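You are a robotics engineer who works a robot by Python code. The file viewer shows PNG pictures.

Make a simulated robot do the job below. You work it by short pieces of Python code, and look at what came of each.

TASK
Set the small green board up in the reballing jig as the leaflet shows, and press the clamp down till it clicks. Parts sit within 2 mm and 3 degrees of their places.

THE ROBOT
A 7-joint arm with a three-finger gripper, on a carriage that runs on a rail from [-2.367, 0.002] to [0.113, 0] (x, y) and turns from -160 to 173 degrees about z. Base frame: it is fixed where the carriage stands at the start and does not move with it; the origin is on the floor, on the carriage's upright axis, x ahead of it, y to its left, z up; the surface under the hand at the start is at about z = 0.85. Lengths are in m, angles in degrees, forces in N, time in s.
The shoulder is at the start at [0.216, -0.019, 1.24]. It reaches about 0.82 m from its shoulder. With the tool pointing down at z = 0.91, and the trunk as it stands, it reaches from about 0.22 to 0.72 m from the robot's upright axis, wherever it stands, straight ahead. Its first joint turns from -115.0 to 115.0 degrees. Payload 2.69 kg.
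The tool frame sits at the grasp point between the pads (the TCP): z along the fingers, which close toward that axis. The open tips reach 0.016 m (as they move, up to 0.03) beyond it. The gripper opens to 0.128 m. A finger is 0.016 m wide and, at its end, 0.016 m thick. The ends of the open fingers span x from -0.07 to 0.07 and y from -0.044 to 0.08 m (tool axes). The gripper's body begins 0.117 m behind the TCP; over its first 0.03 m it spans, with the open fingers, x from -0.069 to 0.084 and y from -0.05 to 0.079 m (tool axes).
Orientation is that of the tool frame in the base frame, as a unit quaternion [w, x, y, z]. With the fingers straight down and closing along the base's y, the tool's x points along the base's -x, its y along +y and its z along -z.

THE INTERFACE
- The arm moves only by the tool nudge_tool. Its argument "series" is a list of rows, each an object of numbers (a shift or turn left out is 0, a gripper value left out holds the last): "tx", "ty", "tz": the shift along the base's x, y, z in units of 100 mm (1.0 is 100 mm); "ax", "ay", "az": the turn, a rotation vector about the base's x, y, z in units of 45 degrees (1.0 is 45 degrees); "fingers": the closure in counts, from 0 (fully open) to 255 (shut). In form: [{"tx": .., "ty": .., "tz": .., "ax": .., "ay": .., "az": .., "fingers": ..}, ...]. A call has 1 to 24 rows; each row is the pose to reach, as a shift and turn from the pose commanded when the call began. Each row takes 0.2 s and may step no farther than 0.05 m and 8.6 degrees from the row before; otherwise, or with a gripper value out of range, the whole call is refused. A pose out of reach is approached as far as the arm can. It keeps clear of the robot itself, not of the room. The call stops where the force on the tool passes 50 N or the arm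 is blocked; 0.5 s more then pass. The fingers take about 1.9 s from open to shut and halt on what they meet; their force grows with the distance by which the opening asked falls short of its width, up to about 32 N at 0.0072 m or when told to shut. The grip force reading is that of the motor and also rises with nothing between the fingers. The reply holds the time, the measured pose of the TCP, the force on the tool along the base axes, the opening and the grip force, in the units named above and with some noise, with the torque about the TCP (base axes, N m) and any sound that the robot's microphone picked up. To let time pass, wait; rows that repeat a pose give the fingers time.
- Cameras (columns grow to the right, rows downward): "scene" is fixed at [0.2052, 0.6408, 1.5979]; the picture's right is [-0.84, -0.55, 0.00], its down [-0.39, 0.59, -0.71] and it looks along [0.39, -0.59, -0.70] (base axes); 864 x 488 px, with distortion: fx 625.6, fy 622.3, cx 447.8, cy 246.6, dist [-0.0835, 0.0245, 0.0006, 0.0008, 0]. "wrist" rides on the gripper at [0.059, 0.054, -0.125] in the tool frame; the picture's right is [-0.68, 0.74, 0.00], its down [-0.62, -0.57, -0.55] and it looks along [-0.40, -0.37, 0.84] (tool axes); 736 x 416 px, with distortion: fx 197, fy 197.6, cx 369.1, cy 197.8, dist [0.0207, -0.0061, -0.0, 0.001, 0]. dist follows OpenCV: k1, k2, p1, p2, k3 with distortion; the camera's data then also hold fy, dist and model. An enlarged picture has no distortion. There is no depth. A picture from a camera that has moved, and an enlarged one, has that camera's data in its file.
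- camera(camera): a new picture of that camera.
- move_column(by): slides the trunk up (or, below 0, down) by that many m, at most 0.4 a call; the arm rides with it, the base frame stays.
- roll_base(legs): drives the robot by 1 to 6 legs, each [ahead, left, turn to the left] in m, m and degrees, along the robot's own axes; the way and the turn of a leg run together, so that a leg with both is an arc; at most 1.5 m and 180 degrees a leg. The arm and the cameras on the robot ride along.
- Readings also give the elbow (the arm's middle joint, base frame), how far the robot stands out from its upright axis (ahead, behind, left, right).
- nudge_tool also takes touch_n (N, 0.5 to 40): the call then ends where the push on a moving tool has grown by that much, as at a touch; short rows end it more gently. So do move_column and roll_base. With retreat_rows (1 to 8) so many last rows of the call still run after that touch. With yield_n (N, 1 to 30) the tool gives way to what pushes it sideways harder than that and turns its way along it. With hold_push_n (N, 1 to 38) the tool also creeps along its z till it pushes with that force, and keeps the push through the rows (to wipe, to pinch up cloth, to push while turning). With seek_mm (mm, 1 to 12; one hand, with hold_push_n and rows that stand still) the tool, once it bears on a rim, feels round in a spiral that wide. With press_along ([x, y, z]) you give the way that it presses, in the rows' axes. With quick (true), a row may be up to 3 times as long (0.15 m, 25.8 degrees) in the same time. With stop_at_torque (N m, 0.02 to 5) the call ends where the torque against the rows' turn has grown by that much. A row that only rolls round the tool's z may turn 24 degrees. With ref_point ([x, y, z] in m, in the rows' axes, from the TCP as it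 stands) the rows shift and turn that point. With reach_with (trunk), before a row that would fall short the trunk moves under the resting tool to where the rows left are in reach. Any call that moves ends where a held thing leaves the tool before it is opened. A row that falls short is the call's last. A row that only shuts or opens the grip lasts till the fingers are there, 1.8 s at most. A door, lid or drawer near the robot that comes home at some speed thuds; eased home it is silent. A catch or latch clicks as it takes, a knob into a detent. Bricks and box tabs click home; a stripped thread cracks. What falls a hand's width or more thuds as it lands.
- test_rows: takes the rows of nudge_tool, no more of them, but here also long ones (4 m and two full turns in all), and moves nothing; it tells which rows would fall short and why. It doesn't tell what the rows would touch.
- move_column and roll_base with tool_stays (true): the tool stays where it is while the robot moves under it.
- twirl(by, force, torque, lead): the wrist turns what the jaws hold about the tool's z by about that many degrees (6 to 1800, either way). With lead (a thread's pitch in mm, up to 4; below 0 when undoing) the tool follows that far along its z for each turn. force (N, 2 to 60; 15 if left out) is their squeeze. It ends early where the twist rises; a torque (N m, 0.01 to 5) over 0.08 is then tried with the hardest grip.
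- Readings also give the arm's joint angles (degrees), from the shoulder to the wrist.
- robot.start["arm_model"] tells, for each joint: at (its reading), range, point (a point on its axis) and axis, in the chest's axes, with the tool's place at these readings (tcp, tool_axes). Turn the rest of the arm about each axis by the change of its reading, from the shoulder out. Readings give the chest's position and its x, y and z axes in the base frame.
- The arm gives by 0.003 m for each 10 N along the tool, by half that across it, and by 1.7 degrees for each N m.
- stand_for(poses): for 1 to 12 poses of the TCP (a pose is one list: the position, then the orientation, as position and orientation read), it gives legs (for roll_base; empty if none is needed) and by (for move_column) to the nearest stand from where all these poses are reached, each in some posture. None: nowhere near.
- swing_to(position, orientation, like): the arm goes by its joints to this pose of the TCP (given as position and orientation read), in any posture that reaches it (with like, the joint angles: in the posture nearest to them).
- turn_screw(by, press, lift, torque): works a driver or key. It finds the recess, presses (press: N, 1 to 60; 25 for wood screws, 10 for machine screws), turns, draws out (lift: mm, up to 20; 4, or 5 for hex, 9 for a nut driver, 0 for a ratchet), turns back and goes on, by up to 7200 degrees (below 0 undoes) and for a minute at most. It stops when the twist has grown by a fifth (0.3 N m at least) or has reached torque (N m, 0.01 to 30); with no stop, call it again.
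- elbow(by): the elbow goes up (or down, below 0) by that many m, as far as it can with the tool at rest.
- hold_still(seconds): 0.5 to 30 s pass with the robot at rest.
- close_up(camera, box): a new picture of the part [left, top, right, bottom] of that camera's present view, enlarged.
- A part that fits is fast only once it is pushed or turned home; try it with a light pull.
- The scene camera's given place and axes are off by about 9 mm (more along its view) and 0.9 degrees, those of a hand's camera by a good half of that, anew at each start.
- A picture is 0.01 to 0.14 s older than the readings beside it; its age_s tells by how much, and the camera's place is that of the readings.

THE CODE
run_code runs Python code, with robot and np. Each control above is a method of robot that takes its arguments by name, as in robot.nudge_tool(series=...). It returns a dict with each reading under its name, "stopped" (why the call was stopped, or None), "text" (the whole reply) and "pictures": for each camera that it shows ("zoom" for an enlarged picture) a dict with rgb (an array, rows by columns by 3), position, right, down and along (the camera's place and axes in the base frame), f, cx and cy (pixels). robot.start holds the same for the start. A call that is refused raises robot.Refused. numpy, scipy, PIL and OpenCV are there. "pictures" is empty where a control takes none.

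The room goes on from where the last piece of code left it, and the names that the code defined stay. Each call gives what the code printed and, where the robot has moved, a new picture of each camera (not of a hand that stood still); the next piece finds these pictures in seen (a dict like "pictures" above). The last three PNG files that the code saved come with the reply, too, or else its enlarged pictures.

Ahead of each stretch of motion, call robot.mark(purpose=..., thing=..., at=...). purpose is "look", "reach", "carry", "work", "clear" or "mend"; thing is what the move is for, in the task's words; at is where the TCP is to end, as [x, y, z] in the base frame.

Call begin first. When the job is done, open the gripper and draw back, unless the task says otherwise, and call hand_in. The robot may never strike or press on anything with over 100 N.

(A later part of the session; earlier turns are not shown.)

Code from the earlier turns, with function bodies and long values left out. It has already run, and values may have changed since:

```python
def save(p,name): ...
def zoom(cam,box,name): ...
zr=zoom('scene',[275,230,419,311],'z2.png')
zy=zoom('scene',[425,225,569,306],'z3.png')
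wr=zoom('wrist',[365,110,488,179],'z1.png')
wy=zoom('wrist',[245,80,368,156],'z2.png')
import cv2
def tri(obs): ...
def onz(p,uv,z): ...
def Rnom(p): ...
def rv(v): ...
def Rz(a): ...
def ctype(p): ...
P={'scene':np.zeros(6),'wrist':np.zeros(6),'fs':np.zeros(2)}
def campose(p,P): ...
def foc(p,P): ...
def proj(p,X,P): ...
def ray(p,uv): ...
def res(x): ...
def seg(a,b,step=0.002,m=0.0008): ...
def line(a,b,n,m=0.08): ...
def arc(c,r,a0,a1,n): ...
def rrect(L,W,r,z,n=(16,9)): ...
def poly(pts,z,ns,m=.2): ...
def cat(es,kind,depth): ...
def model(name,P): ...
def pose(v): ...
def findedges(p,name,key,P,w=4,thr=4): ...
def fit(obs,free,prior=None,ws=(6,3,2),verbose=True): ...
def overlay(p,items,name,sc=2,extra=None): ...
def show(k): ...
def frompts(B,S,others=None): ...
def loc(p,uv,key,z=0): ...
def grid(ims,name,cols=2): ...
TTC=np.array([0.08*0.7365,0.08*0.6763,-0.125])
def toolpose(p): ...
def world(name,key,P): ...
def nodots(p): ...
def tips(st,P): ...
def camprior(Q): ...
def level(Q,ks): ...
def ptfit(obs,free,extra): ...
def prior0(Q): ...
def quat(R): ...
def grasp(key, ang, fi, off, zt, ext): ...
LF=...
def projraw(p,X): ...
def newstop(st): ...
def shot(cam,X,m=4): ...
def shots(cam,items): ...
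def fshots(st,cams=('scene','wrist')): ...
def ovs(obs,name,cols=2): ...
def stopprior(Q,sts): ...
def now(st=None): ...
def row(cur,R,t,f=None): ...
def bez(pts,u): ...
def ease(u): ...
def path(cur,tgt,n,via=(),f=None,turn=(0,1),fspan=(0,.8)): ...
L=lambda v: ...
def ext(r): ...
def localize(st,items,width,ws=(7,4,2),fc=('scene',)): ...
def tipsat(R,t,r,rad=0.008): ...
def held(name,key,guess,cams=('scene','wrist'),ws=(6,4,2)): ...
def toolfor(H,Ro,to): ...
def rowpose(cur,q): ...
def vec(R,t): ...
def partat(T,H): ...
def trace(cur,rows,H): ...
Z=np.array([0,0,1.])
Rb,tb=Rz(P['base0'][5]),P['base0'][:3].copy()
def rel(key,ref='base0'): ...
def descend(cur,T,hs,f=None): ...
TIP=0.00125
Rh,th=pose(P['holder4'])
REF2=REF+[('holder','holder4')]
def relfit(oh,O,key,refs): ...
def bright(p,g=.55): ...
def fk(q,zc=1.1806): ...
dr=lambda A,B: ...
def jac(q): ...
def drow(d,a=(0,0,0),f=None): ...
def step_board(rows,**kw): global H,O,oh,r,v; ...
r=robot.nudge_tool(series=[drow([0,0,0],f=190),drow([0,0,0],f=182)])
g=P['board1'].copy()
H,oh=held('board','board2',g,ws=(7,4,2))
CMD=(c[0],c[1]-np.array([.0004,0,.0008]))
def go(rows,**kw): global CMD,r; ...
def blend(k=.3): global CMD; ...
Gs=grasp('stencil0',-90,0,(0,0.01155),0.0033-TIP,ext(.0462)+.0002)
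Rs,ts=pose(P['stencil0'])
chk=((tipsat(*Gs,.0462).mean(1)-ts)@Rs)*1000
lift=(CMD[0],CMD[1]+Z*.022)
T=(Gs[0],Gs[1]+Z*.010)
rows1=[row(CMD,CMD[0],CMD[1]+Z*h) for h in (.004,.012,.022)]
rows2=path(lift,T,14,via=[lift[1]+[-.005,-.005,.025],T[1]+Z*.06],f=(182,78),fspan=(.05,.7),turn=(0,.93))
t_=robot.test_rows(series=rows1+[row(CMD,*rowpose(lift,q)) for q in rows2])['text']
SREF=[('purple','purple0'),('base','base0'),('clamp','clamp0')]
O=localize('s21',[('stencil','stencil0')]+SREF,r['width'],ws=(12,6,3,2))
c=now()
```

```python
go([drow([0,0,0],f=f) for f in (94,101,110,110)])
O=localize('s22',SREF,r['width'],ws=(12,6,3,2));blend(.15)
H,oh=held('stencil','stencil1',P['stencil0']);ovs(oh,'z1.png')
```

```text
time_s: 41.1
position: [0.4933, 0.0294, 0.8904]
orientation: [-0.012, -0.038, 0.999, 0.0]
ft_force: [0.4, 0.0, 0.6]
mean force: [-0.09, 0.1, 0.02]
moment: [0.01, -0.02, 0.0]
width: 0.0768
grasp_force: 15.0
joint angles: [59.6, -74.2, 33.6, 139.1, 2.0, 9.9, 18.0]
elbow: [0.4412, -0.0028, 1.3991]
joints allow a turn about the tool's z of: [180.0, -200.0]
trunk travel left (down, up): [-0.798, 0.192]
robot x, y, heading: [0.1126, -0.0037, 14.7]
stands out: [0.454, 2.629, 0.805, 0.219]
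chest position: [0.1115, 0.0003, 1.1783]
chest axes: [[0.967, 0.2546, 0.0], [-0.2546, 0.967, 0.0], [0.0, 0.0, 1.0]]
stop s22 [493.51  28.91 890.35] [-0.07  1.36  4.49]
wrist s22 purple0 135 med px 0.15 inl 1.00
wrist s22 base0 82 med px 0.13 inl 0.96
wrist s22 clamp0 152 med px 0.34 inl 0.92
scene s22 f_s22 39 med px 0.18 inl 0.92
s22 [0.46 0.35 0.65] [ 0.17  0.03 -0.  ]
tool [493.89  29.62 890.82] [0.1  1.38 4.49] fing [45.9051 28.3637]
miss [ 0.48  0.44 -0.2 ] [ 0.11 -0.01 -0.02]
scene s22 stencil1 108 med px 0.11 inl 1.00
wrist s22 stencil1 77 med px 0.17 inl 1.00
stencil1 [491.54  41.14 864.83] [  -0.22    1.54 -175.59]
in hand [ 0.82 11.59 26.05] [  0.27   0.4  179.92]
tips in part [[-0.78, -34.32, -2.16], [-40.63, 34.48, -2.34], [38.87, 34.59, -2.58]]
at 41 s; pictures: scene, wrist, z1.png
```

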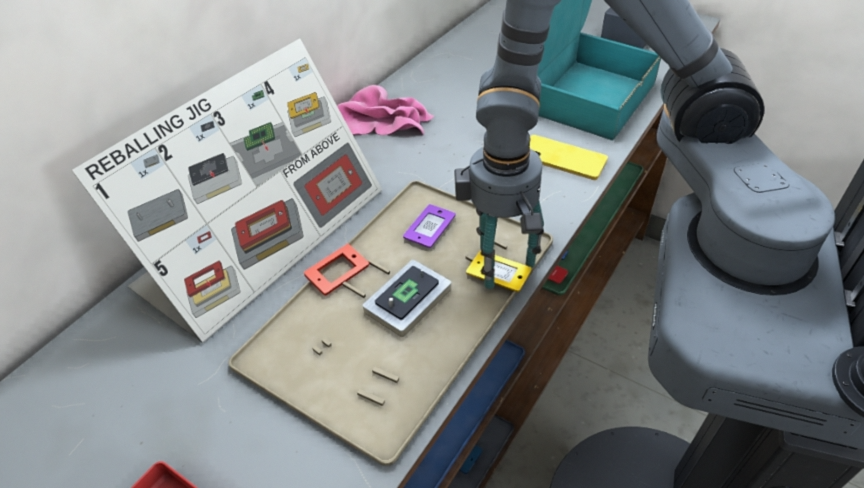

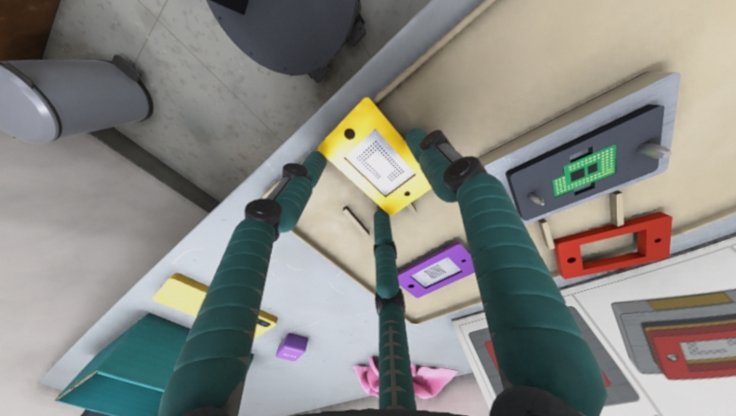

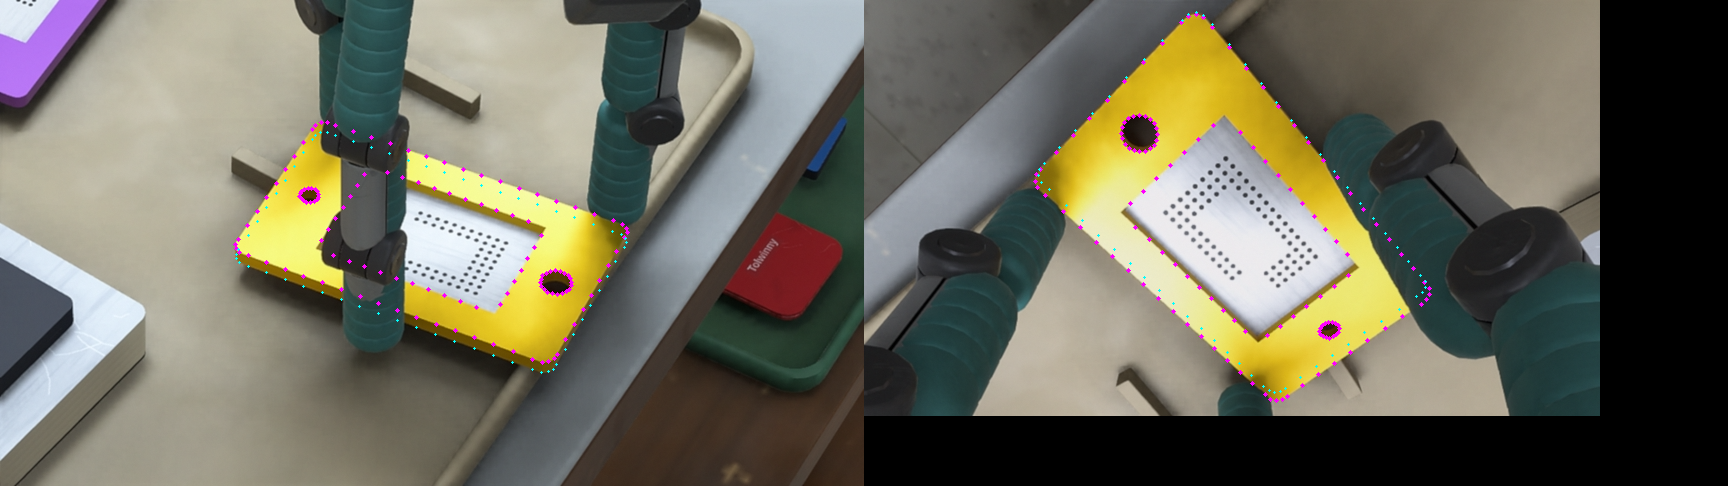

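```python
T=toolfor(H,Rb,tb+Z*(.021+.003+.004))
rows=path(CMD,T,18,via=[CMD[1]+Z*.075,T[1]+Z*.045],turn=(.05,.94));trace(CMD,rows,H)
t_=robot.test_rows(series=rows)['text'];print(t_);assert 'every row' in t_
robot.mark(purpose='carry',thing='yellow stencil of the jig',at=L(toolfor(H,Rb,tb+Z*.011)[1]))
go(rows)
O=localize('s23',SREF,r['width'],ws=(12,6,3,2));blend(.5)
H,oh=held('stencil','stencil1',vec(*partat(now(),H)));rel('stencil1');ovs(oh+O,'z1.png')
```

```text
[491.3  41.  870.5] [  -0.3    1.5 -175.8]
[492.7  42.2 877.9] [  -0.3    1.5 -178.9]
[495.2  45.  886.5] [ -0.2   1.5 176.8]
[499.3  49.9 895.4] [ -0.1   1.4 171.3]
[505.1  57.  904.1] [ -0.    1.3 164.9]
[512.5  66.4 911.8] [  0.    1.2 157.7]
[521.2  77.7 918.2] [  0.1   1.1 150. ]
[531.   90.4 923. ] [  0.2   1.  142. ]
[541.1 103.7 925.8] [  0.2   0.8 133.7]
[551.1 116.9 926.7] [  0.2   0.7 125.5]
[560.3 129.  925.7] [  0.2   0.5 117.5]
[568.4 139.5 923.1] [  0.2   0.4 109.8]
[574.8 147.8 919.3] [  0.2   0.3 102.8]
[579.6 153.8 914.6] [ 0.1  0.2 96.6]
[582.7 157.6 909.5] [ 0.1  0.1 91.3]
[584.5 159.5 904.4] [ 0.   0.  87.1]
[585.2 160.1 900. ] [ 0.   0.  84.5]
[585.3 160.3 896.7] [ 0.   0.  84.5]
every row is in reach
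time_s: 45.1
position: [0.5724, 0.1601, 0.923]
orientation: [0.003, 0.739, 0.674, 0.002]
ft_force: [0.2, -0.3, -0.3]
moment: [-0.02, -0.02, 0.04]
width: 0.0768
grasp_force: 15.3
joint angles: [43.2, -68.1, 37.2, 114.1, -9.1, 33.2, 127.0]
elbow: [0.4614, 0.07, 1.3891]
joints allow a turn about the tool's z of: [40.0, -300.0]
trunk travel left (down, up): [-0.798, 0.192]
robot x, y, heading: [0.1126, -0.0037, 14.7]
stands out: [0.583, 2.629, 0.805, 0.218]
chest position: [0.111, 0.0014, 1.1825]
chest axes: [[0.967, 0.2546, -0.0001], [-0.2546, 0.967, -0.0002], [0.0001, 0.0002, 1.0]]
stop s23 [574.64 160.88 921.95] [  0.12  -0.27 -95.37]
wrist s23 purple0 62 med px 0.15 inl 1.00
wrist s23 base0 61 med px 0.44 inl 0.79
wrist s23 clamp0 75 med px 0.13 inl 0.97
scene s23 f_s23 59 med px 0.22 inl 0.92
s23 [-1.25 -0.09  0.77] [-0.05  0.05  0.14]
tool [573.42 160.53 922.81] [  0.04  -0.28 -95.23] fing [46.1025 28.4016]
miss [-0.2  -0.16  0.09] [0.04 0.04 0.19]
scene s23 stencil1 123 med px 0.14 inl 0.99
wrist s23 stencil1 74 med px 0.19 inl 0.96
stencil1 [585.05 160.26 896.57] [-0.18 -0.23 84.77]
in hand [ 0.85 11.51 26.28] [   0.03    0.05 -180.  ]
tips in part [[-0.85, -34.59, -2.14], [-40.78, 34.56, -2.12], [39.08, 34.56, -2.09]]
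rel stencil1 [-0.11  0.29 27.85] [-0.24  0.14  0.28]
at 45 s; pictures: scene, wrist, z1.png
```

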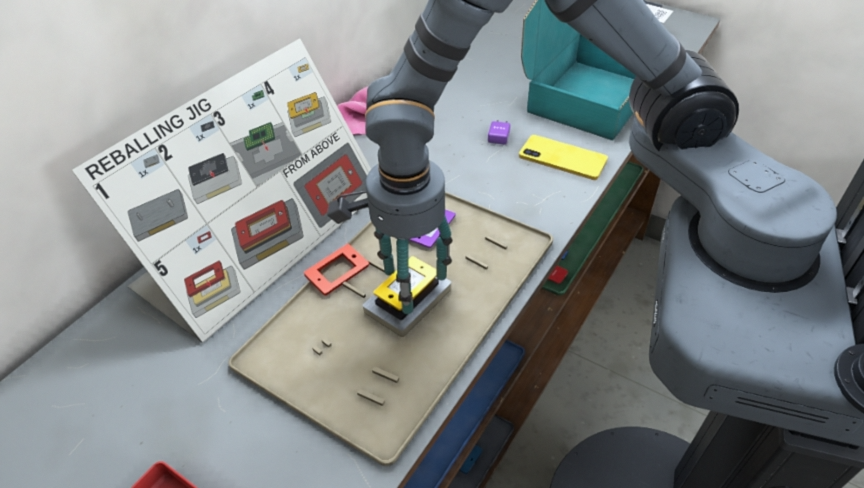

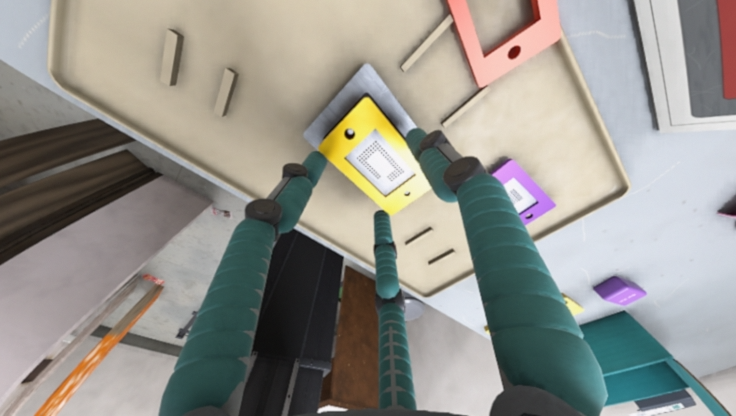

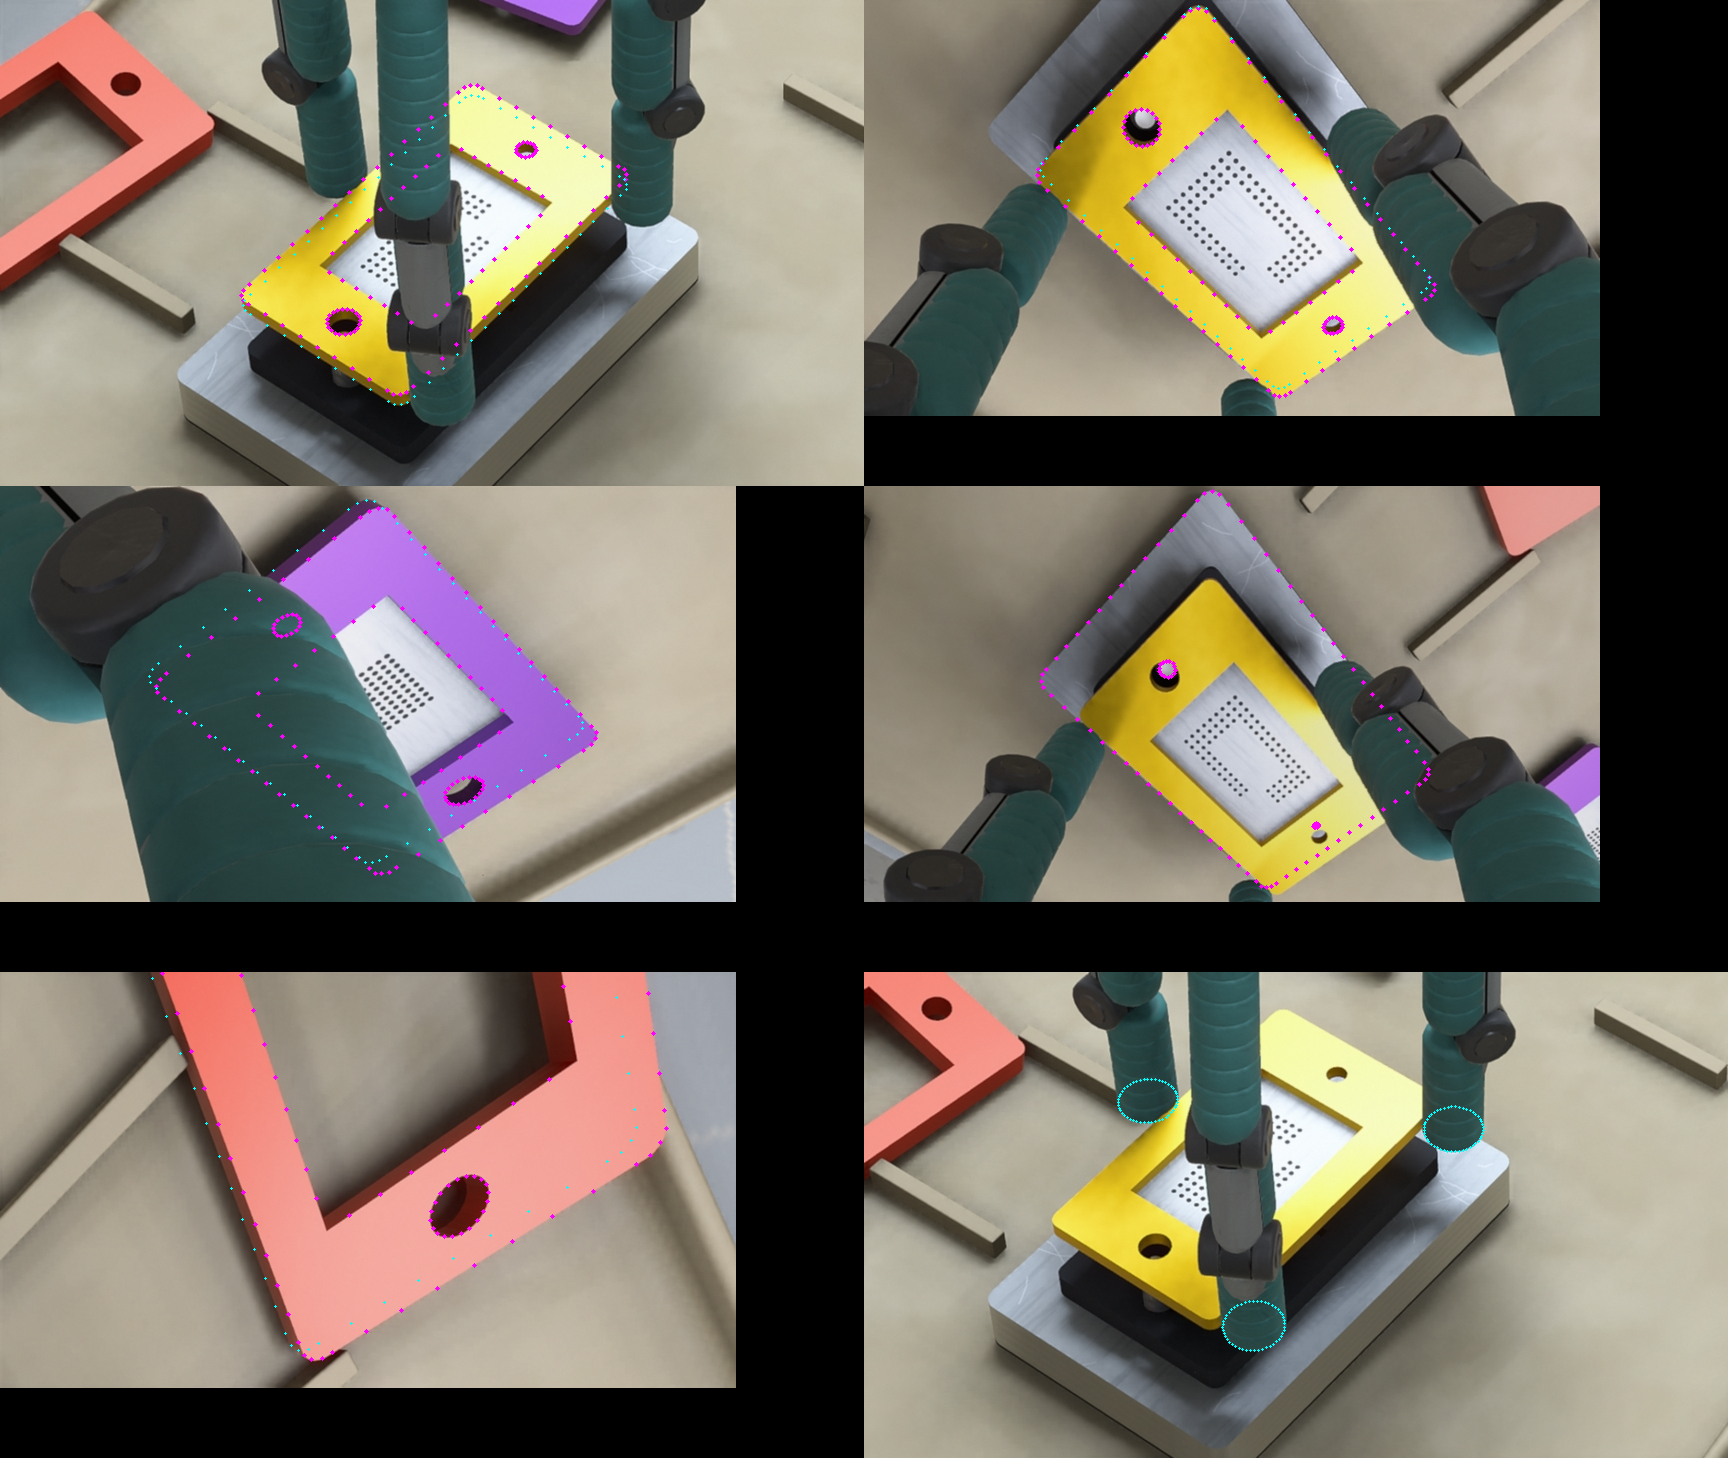

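```python
T=toolfor(H,Rb,tb+Z*.011)
go(descend(CMD,T,[.015,.0125,.0095,.006,.003,.001,0]),touch_n=6)
O=localize('s24',SREF,r['width'],ws=(12,6,3,2));blend(.3)
H,oh=held('stencil','stencil1',vec(*partat(now(),H)));rel('stencil1');ovs(oh,'z1.png')
```

```text
time_s: 46.7
position: [0.5731, 0.1596, 0.9076]
orientation: [0.0, 0.741, 0.672, 0.002]
ft_force: [1.0, 1.4, -0.3]
moment: [0.04, -0.06, 0.0]
width: 0.0768
grasp_force: 15.2
joint angles: [43.6, -68.3, 39.8, 114.2, -7.6, 29.9, 127.4]
elbow: [0.4685, 0.0719, 1.382]
joints allow a turn about the tool's z of: [40.0, -300.0]
trunk travel left (down, up): [-0.798, 0.192]
robot x, y, heading: [0.1126, -0.0037, 14.7]
stands out: [0.584, 2.629, 0.805, 0.219]
chest position: [0.111, 0.0013, 1.1825]
chest axes: [[0.967, 0.2547, -0.0001], [-0.2547, 0.967, -0.0001], [0.0001, 0.0001, 1.0]]
stop s24 [574.64 159.01 906.41] [  0.15  -0.05 -95.55]
wrist s24 purple0 66 med px 0.12 inl 0.97
wrist s24 base0 77 med px 0.21 inl 0.99
wrist s24 clamp0 73 med px 0.16 inl 0.97
scene s24 f_s24 59 med px 0.30 inl 0.93
s24 [-0.9   0.91  0.53] [0.14 0.04 0.01]
tool [573.67 160.21 906.85] [  0.23   0.09 -95.54] fing [46.0059 28.325 ]
miss [-0.15 -0.36  0.85] [ 0.17 -0.12 -0.03]
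scene s24 stencil1 113 med px 0.15 inl 0.97
wrist s24 stencil1 68 med px 0.17 inl 0.93
stencil1 [585.28 160.08 880.65] [ 0.15 -0.04 84.41]
in hand [ 0.9  11.53 26.22] [ -0.08   0.08 179.95]
tips in part [[-0.87, -34.48, -2.08], [-40.77, 34.5, -2.18], [38.92, 34.57, -2.11]]
rel stencil1 [-0.25  0.04 11.93] [-0.02 -0.17 -0.08]
at 47 s; pictures: scene, wrist, z1.png
```

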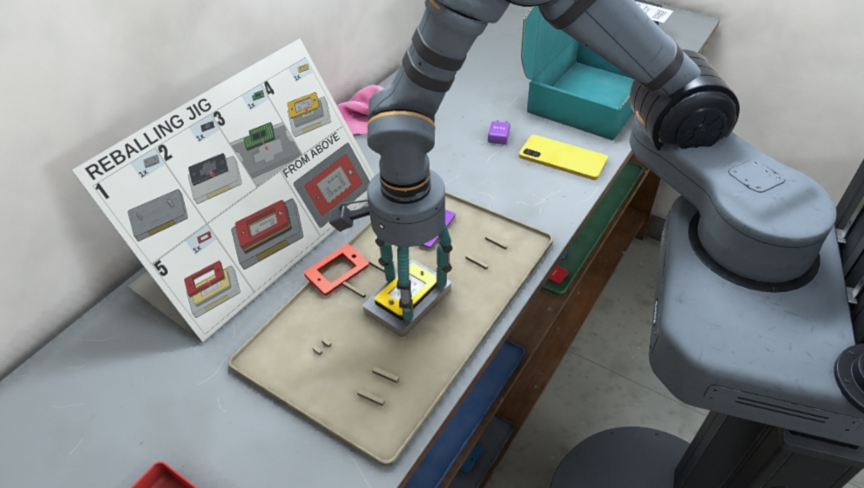

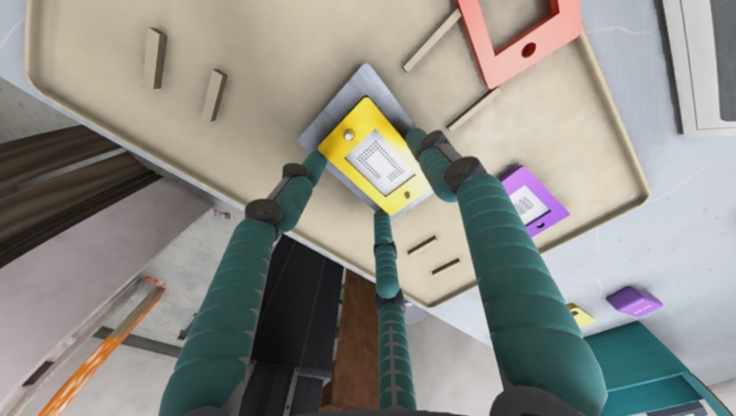

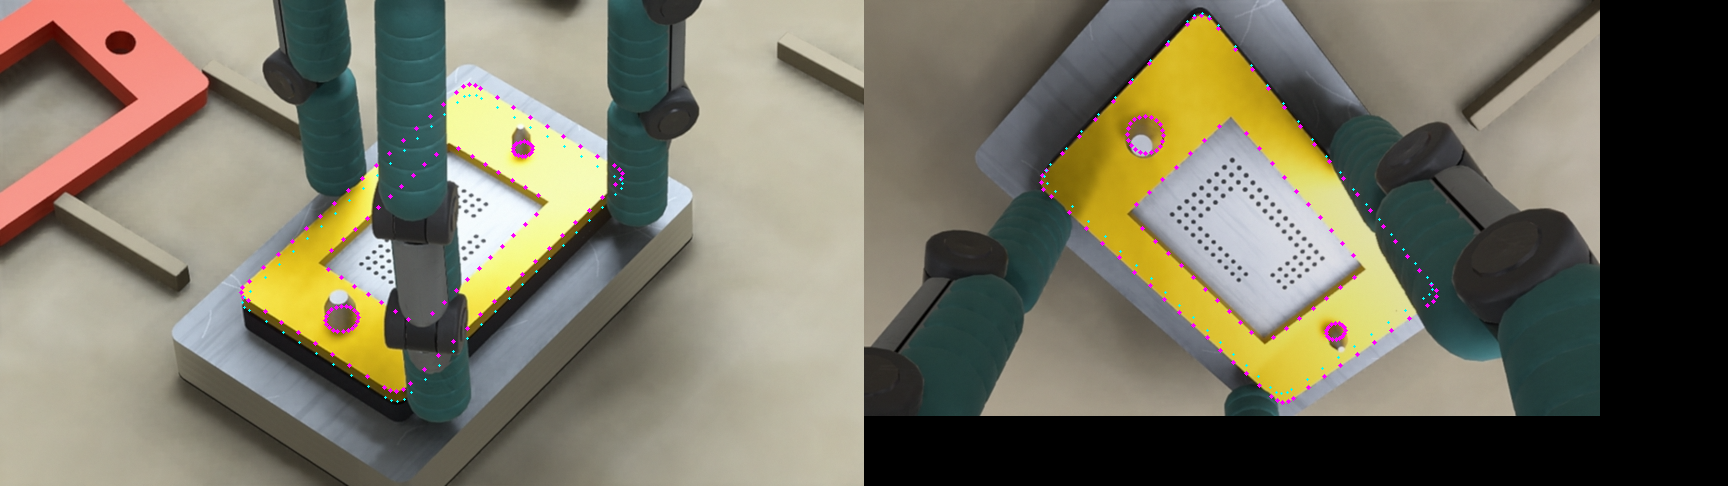

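```python
railA=np.array([onz(wr,uv,0.8597) for uv in [(140,170),(152,163),(222,257),(211,264)]]);railB=np.array([onz(wr,uv,0.8597) for uv in [(284,59),(297,52),(362,155),(350,162)]])
print(railA,railB)
def clear(T,rr):
    X=tipsat(*T,rr)+T[0][:,2]*(TIP+.0002)
    return [round(min(-cv2.pointPolygonTest((p[:,:2]*1000).astype(np.float32),tuple(x[:2]*1000),True) for x in X.reshape(-1,3)),1) for p in (railA,railB)],(X[...,2].min(1)*1000).round(1)
Gc=grasp('clamp0',90,0,(-.0015,-0.01155),0.0045-TIP,ext(.0462)+.0002)
Gc0=grasp('clamp0',90,0,(-.006,-0.0125),0.0045-TIP,ext(.0462)+.0002)
Rc,tc=pose(P['clamp0'])
for g,rr in ((Gc,.0462),(Gc0,.0512)): print(((tipsat(*g,rr).mean(1)-tc)@Rc)*1000,clear(g,rr))
grid([overlay(p,[],None,1,extra=np.r_[tipsat(*Gc0,.0512).reshape(-1,3),tipsat(*Gc,.0462).reshape(-1,3)]) for p in (zr,wr)],'z2.png')
nl=np.cross(LF[1]-LF[0],LF[3]-LF[0]);nl/=np.linalg.norm(nl);nl*=-np.sign(nl[0])
print('leaflet gap: camera',(Gc0[1]+Gc0[0]@TTC-LF[0])@nl,'finger',(Gc0[1]+Gc0[0]@[0,.06,.028]-LF[0])@nl,(Gc0[1]+Gc0[0]@[0,.07,0]-LF[0])@nl)
```

```text
[[0.6402 0.1297 0.8597]
 [0.6412 0.1344 0.8597]
 [0.6856 0.1314 0.8597]
 [0.685  0.1268 0.8597]] [[0.6443 0.1895 0.8597]
 [0.6455 0.194  0.8597]
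 [0.6893 0.1906 0.8597]
 [0.6885 0.1861 0.8597]]
[[ -1.5     34.65    -3.05  ]
 [ 38.5104 -34.65    -3.05  ]
 [-41.5104 -34.65    -3.05  ]] ([3.1, 23.0], array([866.3, 853.8, 856.4]))
[[ -6.      38.7     -1.6629]
 [ 38.3405 -38.1     -1.6629]
 [-50.3405 -38.1     -1.6629]] ([3.7, 32.2], array([868.5, 854.6, 857.5]))
leaflet gap: camera 0.12069827088233492 finger 0.022290016202808915 0.032748805214795916
at 47 s; pictures: z2.png
```

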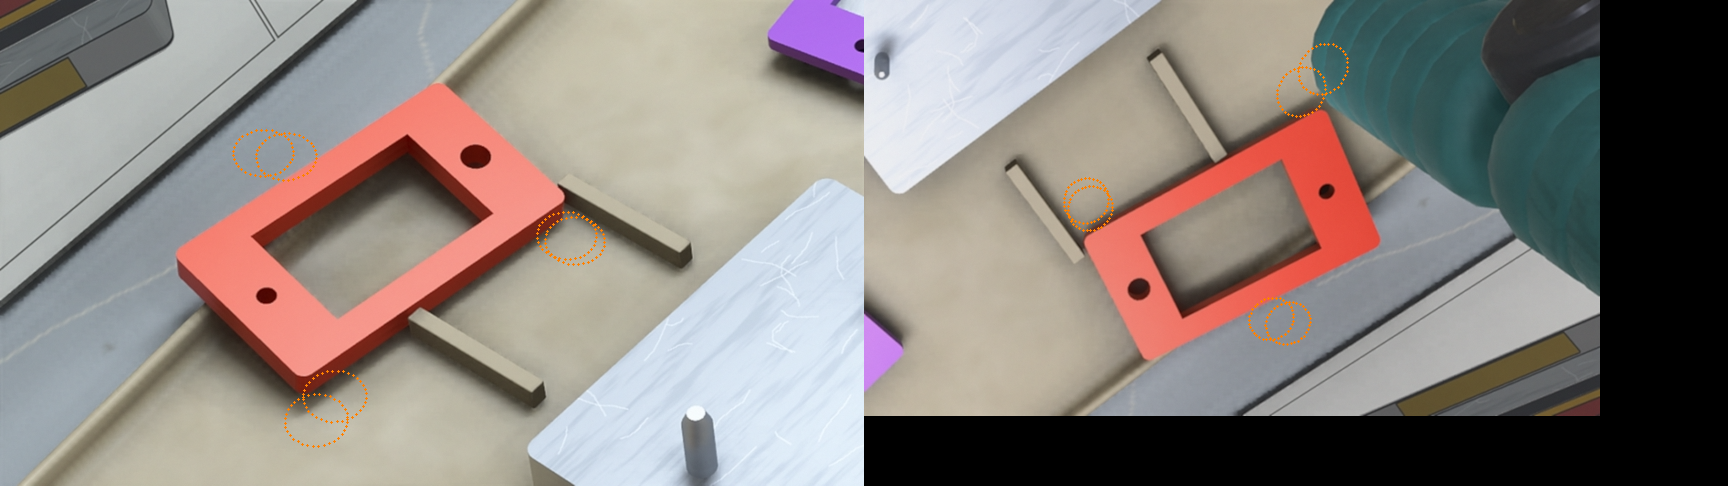

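```python
upc=-Gc[0][:,2]
rows1=[row(CMD,CMD[0],CMD[1]+Z*h,f) for h,f in [(-.0006,99),(-.0006,85),(.002,85),(.009,85),(.019,85)]]
lift=rowpose(CMD,rows1[-1]);T=(Gc0[0],Gc0[1]+upc*.013)
rows2=path(lift,T,9,via=[lift[1]+[.02,0,.025],T[1]+upc*.06],turn=(.1,.9))
for q in rows2:
    X=tipsat(*rowpose(lift,q),.0512).reshape(-1,3);m=X[:,0]<.632;print((X[m,2].min()*1000).round(1) if m.any() else '-',end=' ')
    assert not m.any() or X[m,2].min()>.895
t_=robot.test_rows(series=rows1+[row(CMD,*rowpose(lift,q)) for q in rows2]+[row(CMD,*Gc)])['text'];print(t_);assert 'every row' in t_
robot.mark(purpose='clear',thing='yellow stencil of the jig',at=L(lift[1]))
go(rows1)
robot.mark(purpose='reach',thing='red clamp',at=L(Gc[1]))
go(rows2)
P['stencil2']=P['stencil1'].copy();P['stencil2'][2]=tb[2]+.011;P['stencil2'][3:5]=0
O=localize('s25',SREF,r['width'],ws=(12,6,3,2));blend(.4)
_,oh=held('stencil','stencil2',P['stencil2']);rel('stencil2');ovs(oh+O,'z1.png')
```

```text
902.8 908.5 913.6 915.8 913.2 - - - - every row is in reach
time_s: 48.1
position: [0.5719, 0.1584, 0.9246]
orientation: [0.0, 0.741, 0.671, 0.0]
ft_force: [-0.2, -0.1, -0.6]
moment: [0.04, -0.01, -0.01]
width: 0.0853
grasp_force: 0.1
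joint angles: [43.0, -67.7, 36.6, 114.5, -8.5, 33.5, 126.4]
elbow: [0.4602, 0.0696, 1.3936]
joints allow a turn about the tool's z of: [40.0, -290.0]
trunk travel left (down, up): [-0.798, 0.192]
robot x, y, heading: [0.1126, -0.0037, 14.7]
stands out: [0.582, 2.629, 0.804, 0.219]
chest position: [0.1107, 0.0012, 1.1825]
chest axes: [[0.967, 0.2546, 0.0002], [-0.2546, 0.967, -0.0001], [-0.0002, 0.0, 1.0]]
time_s: 50.4
position: [0.6949, 0.1831, 0.9021]
orientation: [0.053, 0.771, 0.631, 0.063]
ft_force: [-0.5, 0.4, -0.3]
moment: [0.03, -0.02, -0.01]
width: 0.0853
grasp_force: 0.1
joint angles: [35.9, -55.3, 48.5, 95.8, -19.7, 32.9, 136.8]
elbow: [0.5106, 0.0938, 1.345]
joints allow a turn about the tool's z of: [30.0, -300.0]
trunk travel left (down, up): [-0.798, 0.192]
robot x, y, heading: [0.1126, -0.0037, 14.7]
stands out: [0.686, 2.629, 0.804, 0.219]
chest position: [0.1109, 0.0013, 1.1825]
chest axes: [[0.967, 0.2546, 0.0], [-0.2546, 0.967, -0.0001], [0.0, 0.0001, 1.0]]
stop s25 [695.71 186.06 901.87] [   8.26   -6.86 -101.11]
wrist s25 purple0 144 med px 0.10 inl 1.00
wrist s25 base0 75 med px 0.22 inl 0.99
wrist s25 clamp0 102 med px 0.14 inl 1.00
scene s25 f_s25 57 med px 0.13 inl 0.98
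s25 [-1.47 -1.17 -0.14] [ 0.   -0.05 -0.04]
tool [694.33 184.92 901.69] [   8.31   -6.9  -101.15] fing [50.6367 26.976 ]
miss [-2.15  2.37 -0.45] [-0.06  0.07  0.12]
scene s25 stencil2 147 med px 0.12 inl 0.98
wrist s25 stencil2 145 med px 0.10 inl 0.94
stencil2 [585.1  160.02 879.63] [ 0.06 -0.01 84.46]
in hand [ -46.41 -104.25    3.87] [   1.93  -14.2  -173.57]
tips in part [[30.49, -160.42, 3.55], [-5.28, -81.5, -10.01], [81.95, -90.24, -7.35]]
rel stencil2 [-0.33  0.21 10.91] [-0.01 -0.08 -0.03]
at 50 s; pictures: scene, wrist, z1.png
```

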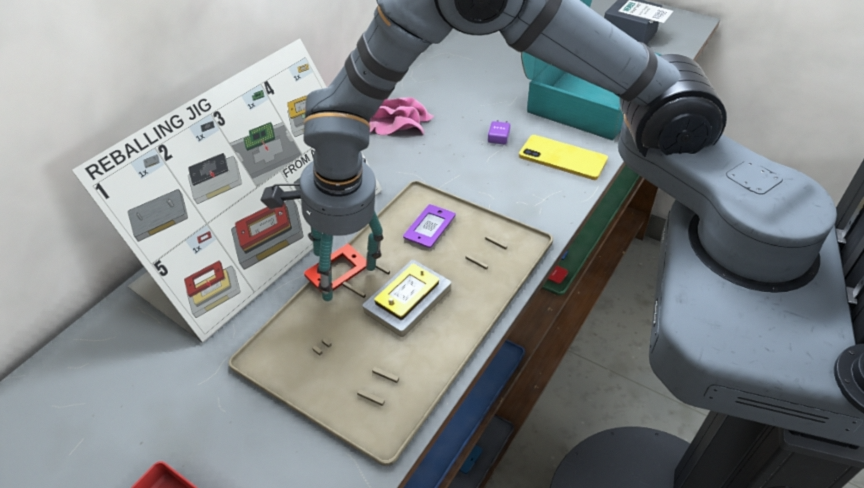

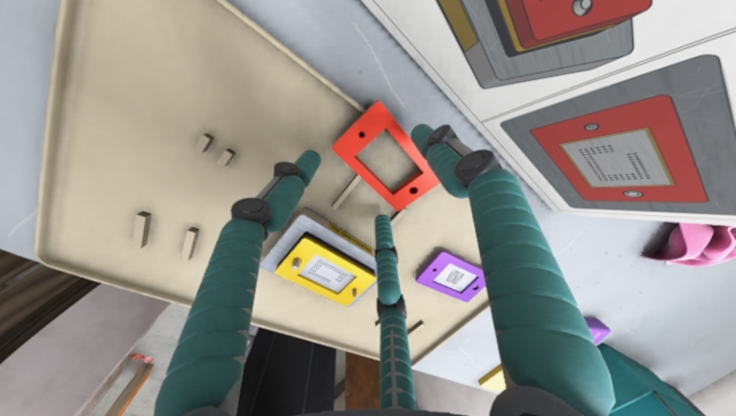

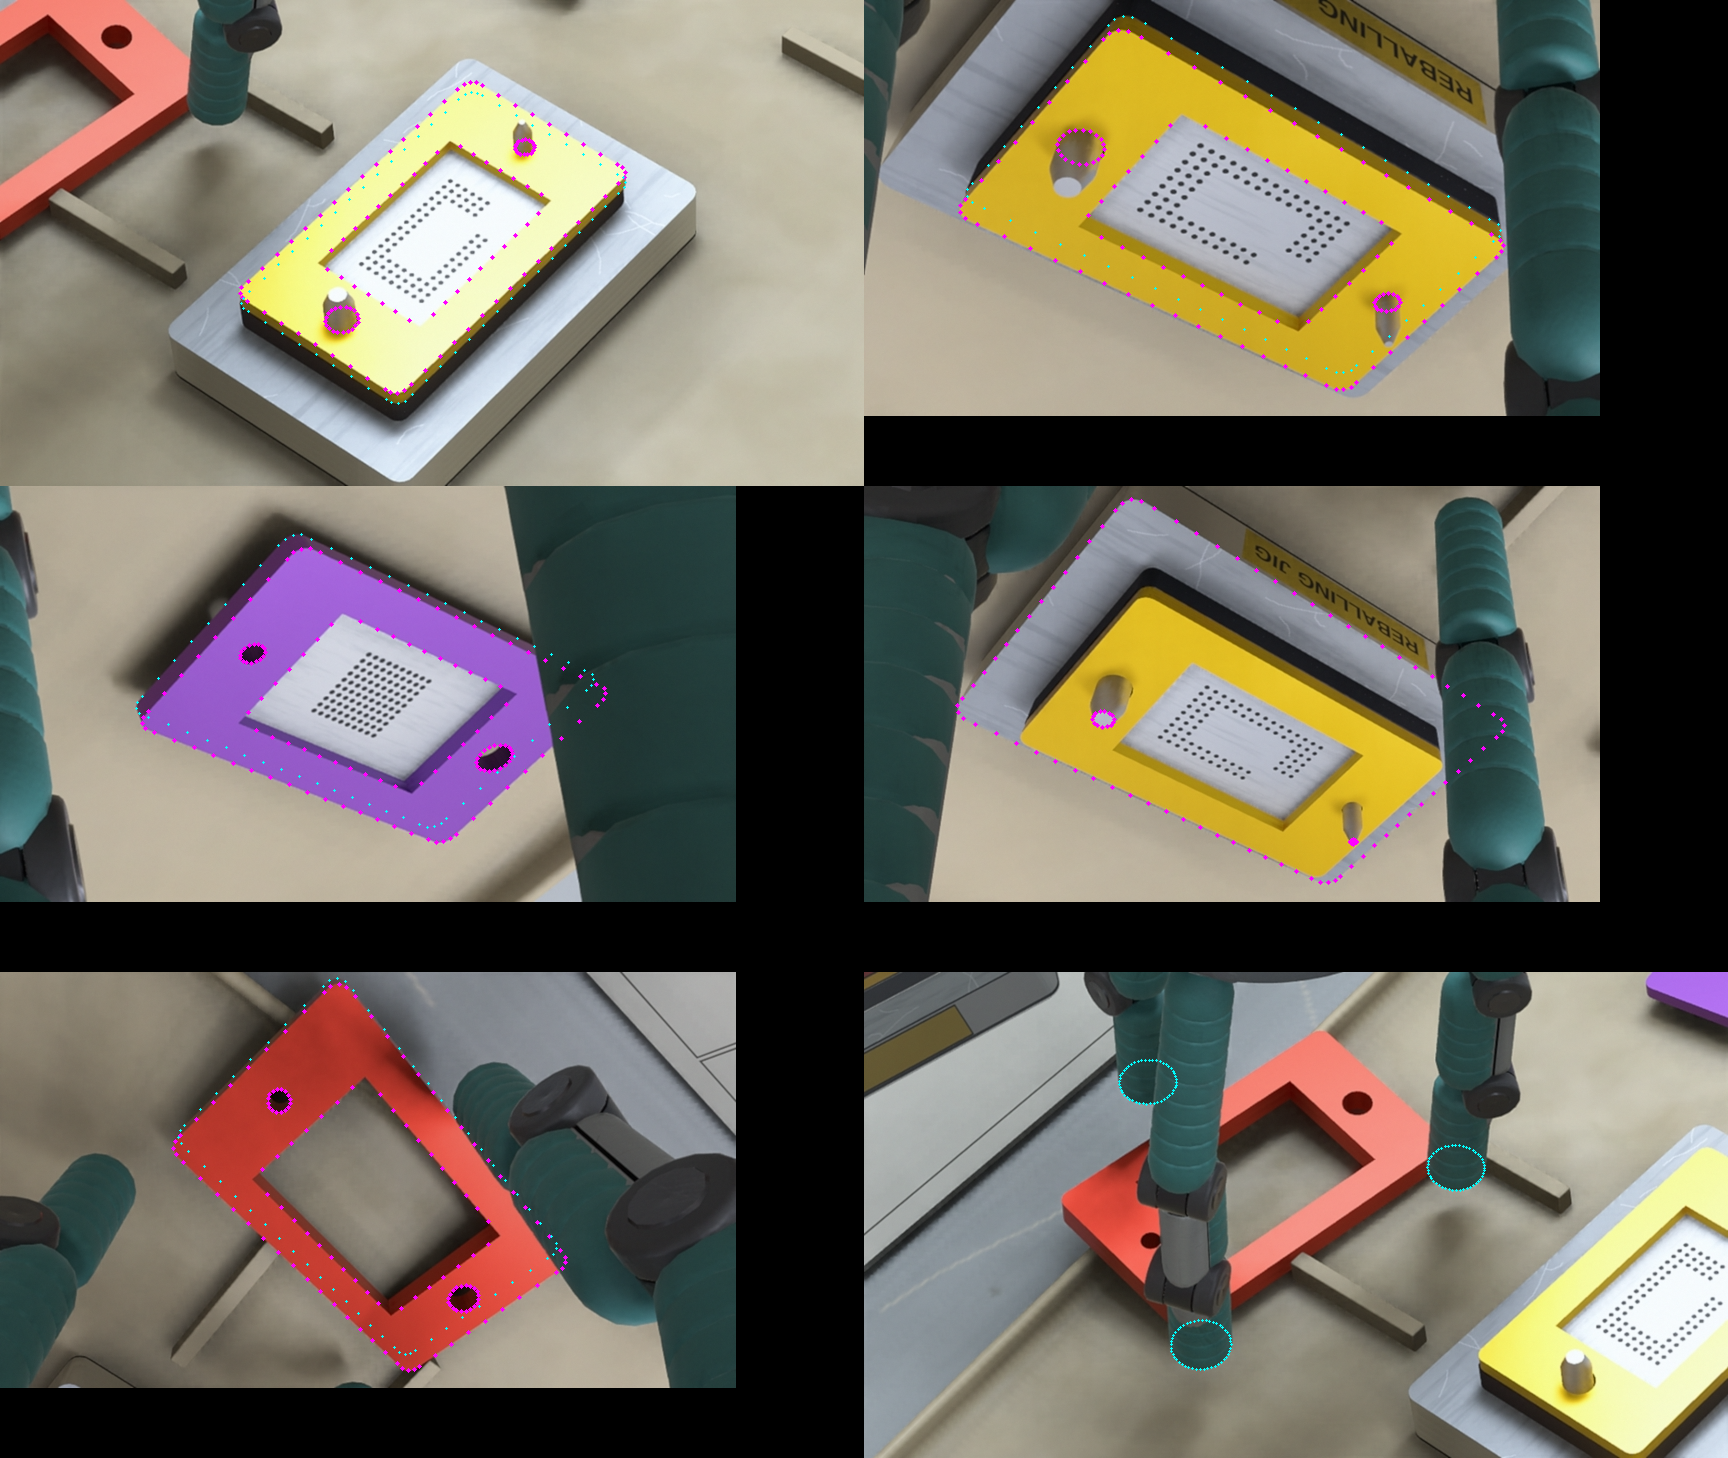

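```python
go([row(CMD,Gc0[0],Gc0[1]+upc*h) for h in (.0105,.006,.002,0)],touch_n=5)
CREF=[('purple','purple0'),('base','base0')]
O=localize('s26',SREF+[('stencil','stencil2')],r['width'],ws=(12,6,3,2));blend(.4)
c=now();print(((tipsat(*c,.0506).mean(1)-tc)@Rc)*1000,clear(c,.0506));ovs(O[2:3]+O[-1:],'z1.png')
```

```text
time_s: 51.5
position: [0.6981, 0.1814, 0.8883]
orientation: [0.053, 0.771, 0.631, 0.063]
ft_force: [0.6, 0.6, 0.2]
moment: [0.01, -0.01, -0.01]
width: 0.0853
grasp_force: 0.0
joint angles: [35.9, -54.8, 50.5, 95.1, -19.7, 31.4, 137.2]
elbow: [0.5168, 0.0911, 1.338]
joints allow a turn about the tool's z of: [30.0, -310.0]
trunk travel left (down, up): [-0.798, 0.192]
robot x, y, heading: [0.1126, -0.0037, 14.7]
stands out: [0.689, 2.629, 0.804, 0.219]
chest position: [0.1109, 0.0012, 1.1825]
chest axes: [[0.967, 0.2546, 0.0], [-0.2546, 0.967, 0.0], [0.0, 0.0, 1.0]]
stop s26 [698.72 182.19 889.46] [   8.18   -6.96 -101.32]
wrist s26 purple0 141 med px 0.14 inl 0.99
wrist s26 base0 86 med px 0.41 inl 0.84
wrist s26 clamp0 106 med px 0.17 inl 1.00
wrist s26 stencil2 145 med px 0.12 inl 0.94
scene s26 f_s26 57 med px 0.12 inl 1.00
s26 [-1.66  0.89  0.61] [ 0.15 -0.11  0.19]
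tool [697.48 183.29 889.86] [   8.39   -6.89 -101.13] fing [50.5767 27.0266]
miss [-1.15  0.74  0.54] [-0.01  0.01  0.14]
[[ -6.6397  36.9256  -1.1425]
 [ 37.3612 -38.8701  -1.1272]
 [-50.2803 -39.0782  -1.1189]] ([4.7, 32.2], array([868.7, 855. , 857.9]))
at 52 s; pictures: scene, wrist, z1.png
```

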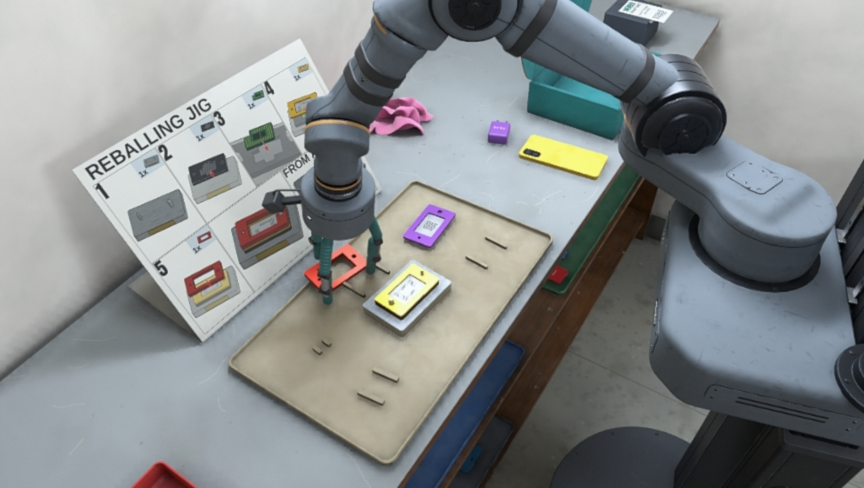

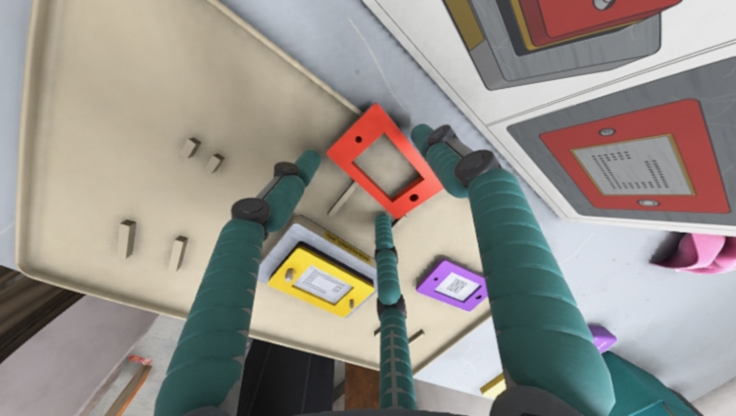

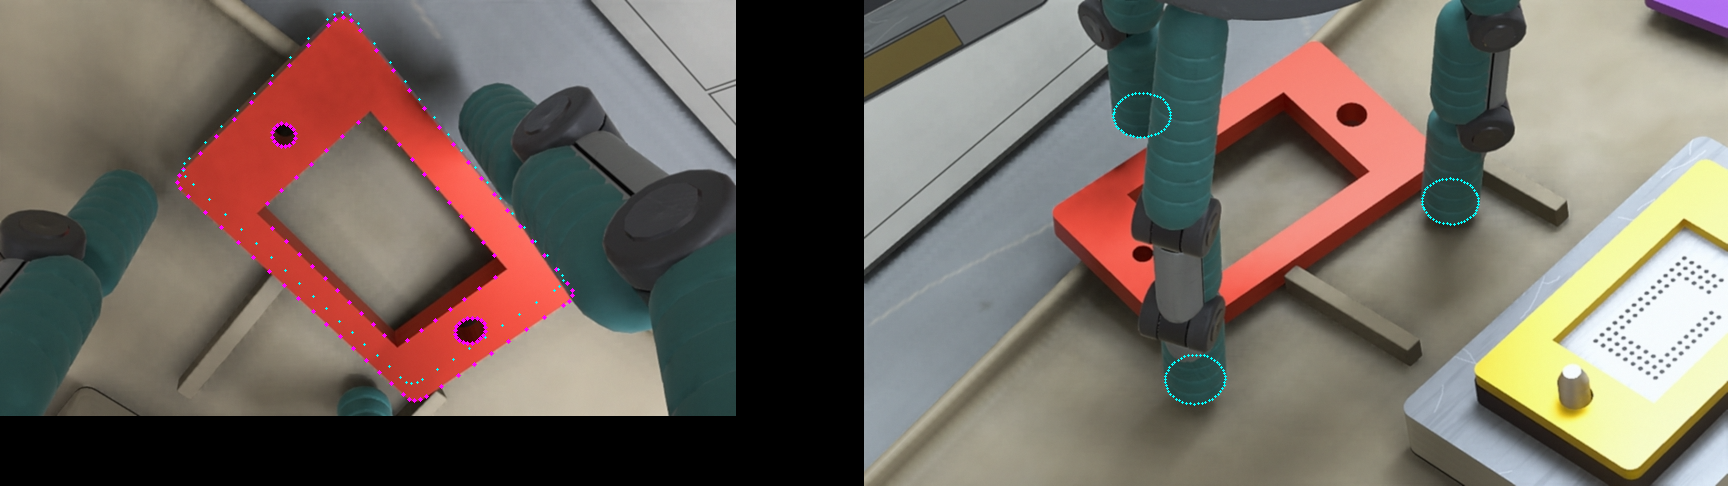

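```python
gx=lambda x,y:grasp('clamp0',90,0,(x,y),0.0046-TIP,ext(.0462)+.0002)
go([row(CMD,*gx(-.0045,-.0117),85),row(CMD,*gx(-.0025,-.0114),92),row(CMD,*gx(-.0015,-.0114),99),row(CMD,*gx(-.0015,-.0114),105),row(CMD,*gx(-.0015,-.0114),112)])
CREF=[('purple','purple0'),('base','base0'),('stencil','stencil2')]
O=localize('s27',CREF,r['width'],ws=(12,6,3,2));blend(.2)
H,oh=held('clamp','clamp1',P['clamp0'],ws=(9,5,2));ovs(oh,'z1.png')
```

```text
time_s: 53.0
position: [0.6997, 0.1764, 0.8898]
orientation: [0.054, 0.773, 0.629, 0.064]
ft_force: [0.2, -0.7, 0.6]
mean force: [0.27, 0.24, 0.29]
moment: [0.03, 0.01, 0.0]
width: 0.0769
grasp_force: 18.8
joint angles: [36.4, -54.6, 50.4, 95.3, -19.5, 31.2, 136.7]
elbow: [0.5205, 0.0894, 1.3387]
joints allow a turn about the tool's z of: [30.0, -300.0]
trunk travel left (down, up): [-0.798, 0.192]
robot x, y, heading: [0.1126, -0.0037, 14.7]
stands out: [0.689, 2.629, 0.804, 0.219]
chest position: [0.1109, 0.0012, 1.1825]
chest axes: [[0.967, 0.2546, 0.0], [-0.2546, 0.967, 0.0], [0.0, 0.0, 1.0]]
stop s27 [701.55 177.26 889.45] [   8.17   -6.95 -101.49]
wrist s27 purple0 137 med px 0.14 inl 0.99
wrist s27 base0 68 med px 0.36 inl 0.75
wrist s27 stencil2 140 med px 0.13 inl 0.93
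scene s27 f_s27 54 med px 0.16 inl 0.94
s27 [-2.26 -0.25  0.64] [ 0.16 -0.11  0.06]
tool [699.6  177.35 889.88] [   8.39   -6.88 -101.44] fing [46.0559 28.2263]
miss [ 0.78 -0.57  0.62] [ 0.02  0.03 -0.17]
scene s27 clamp1 124 med px 0.10 inl 0.98
wrist s27 clamp1 93 med px 0.13 inl 0.99
clamp1 [714.61 173.09 866.44] [   0.04   -9.6  -101.68]
in hand [-1.94 11.58 25.6 ] [0.1  0.09 0.01]
tips in part [[-1.92, 34.47, -2.69], [37.94, -34.62, -2.51], [-41.83, -34.6, -2.64]]
at 53 s; pictures: scene, wrist, z1.png
```

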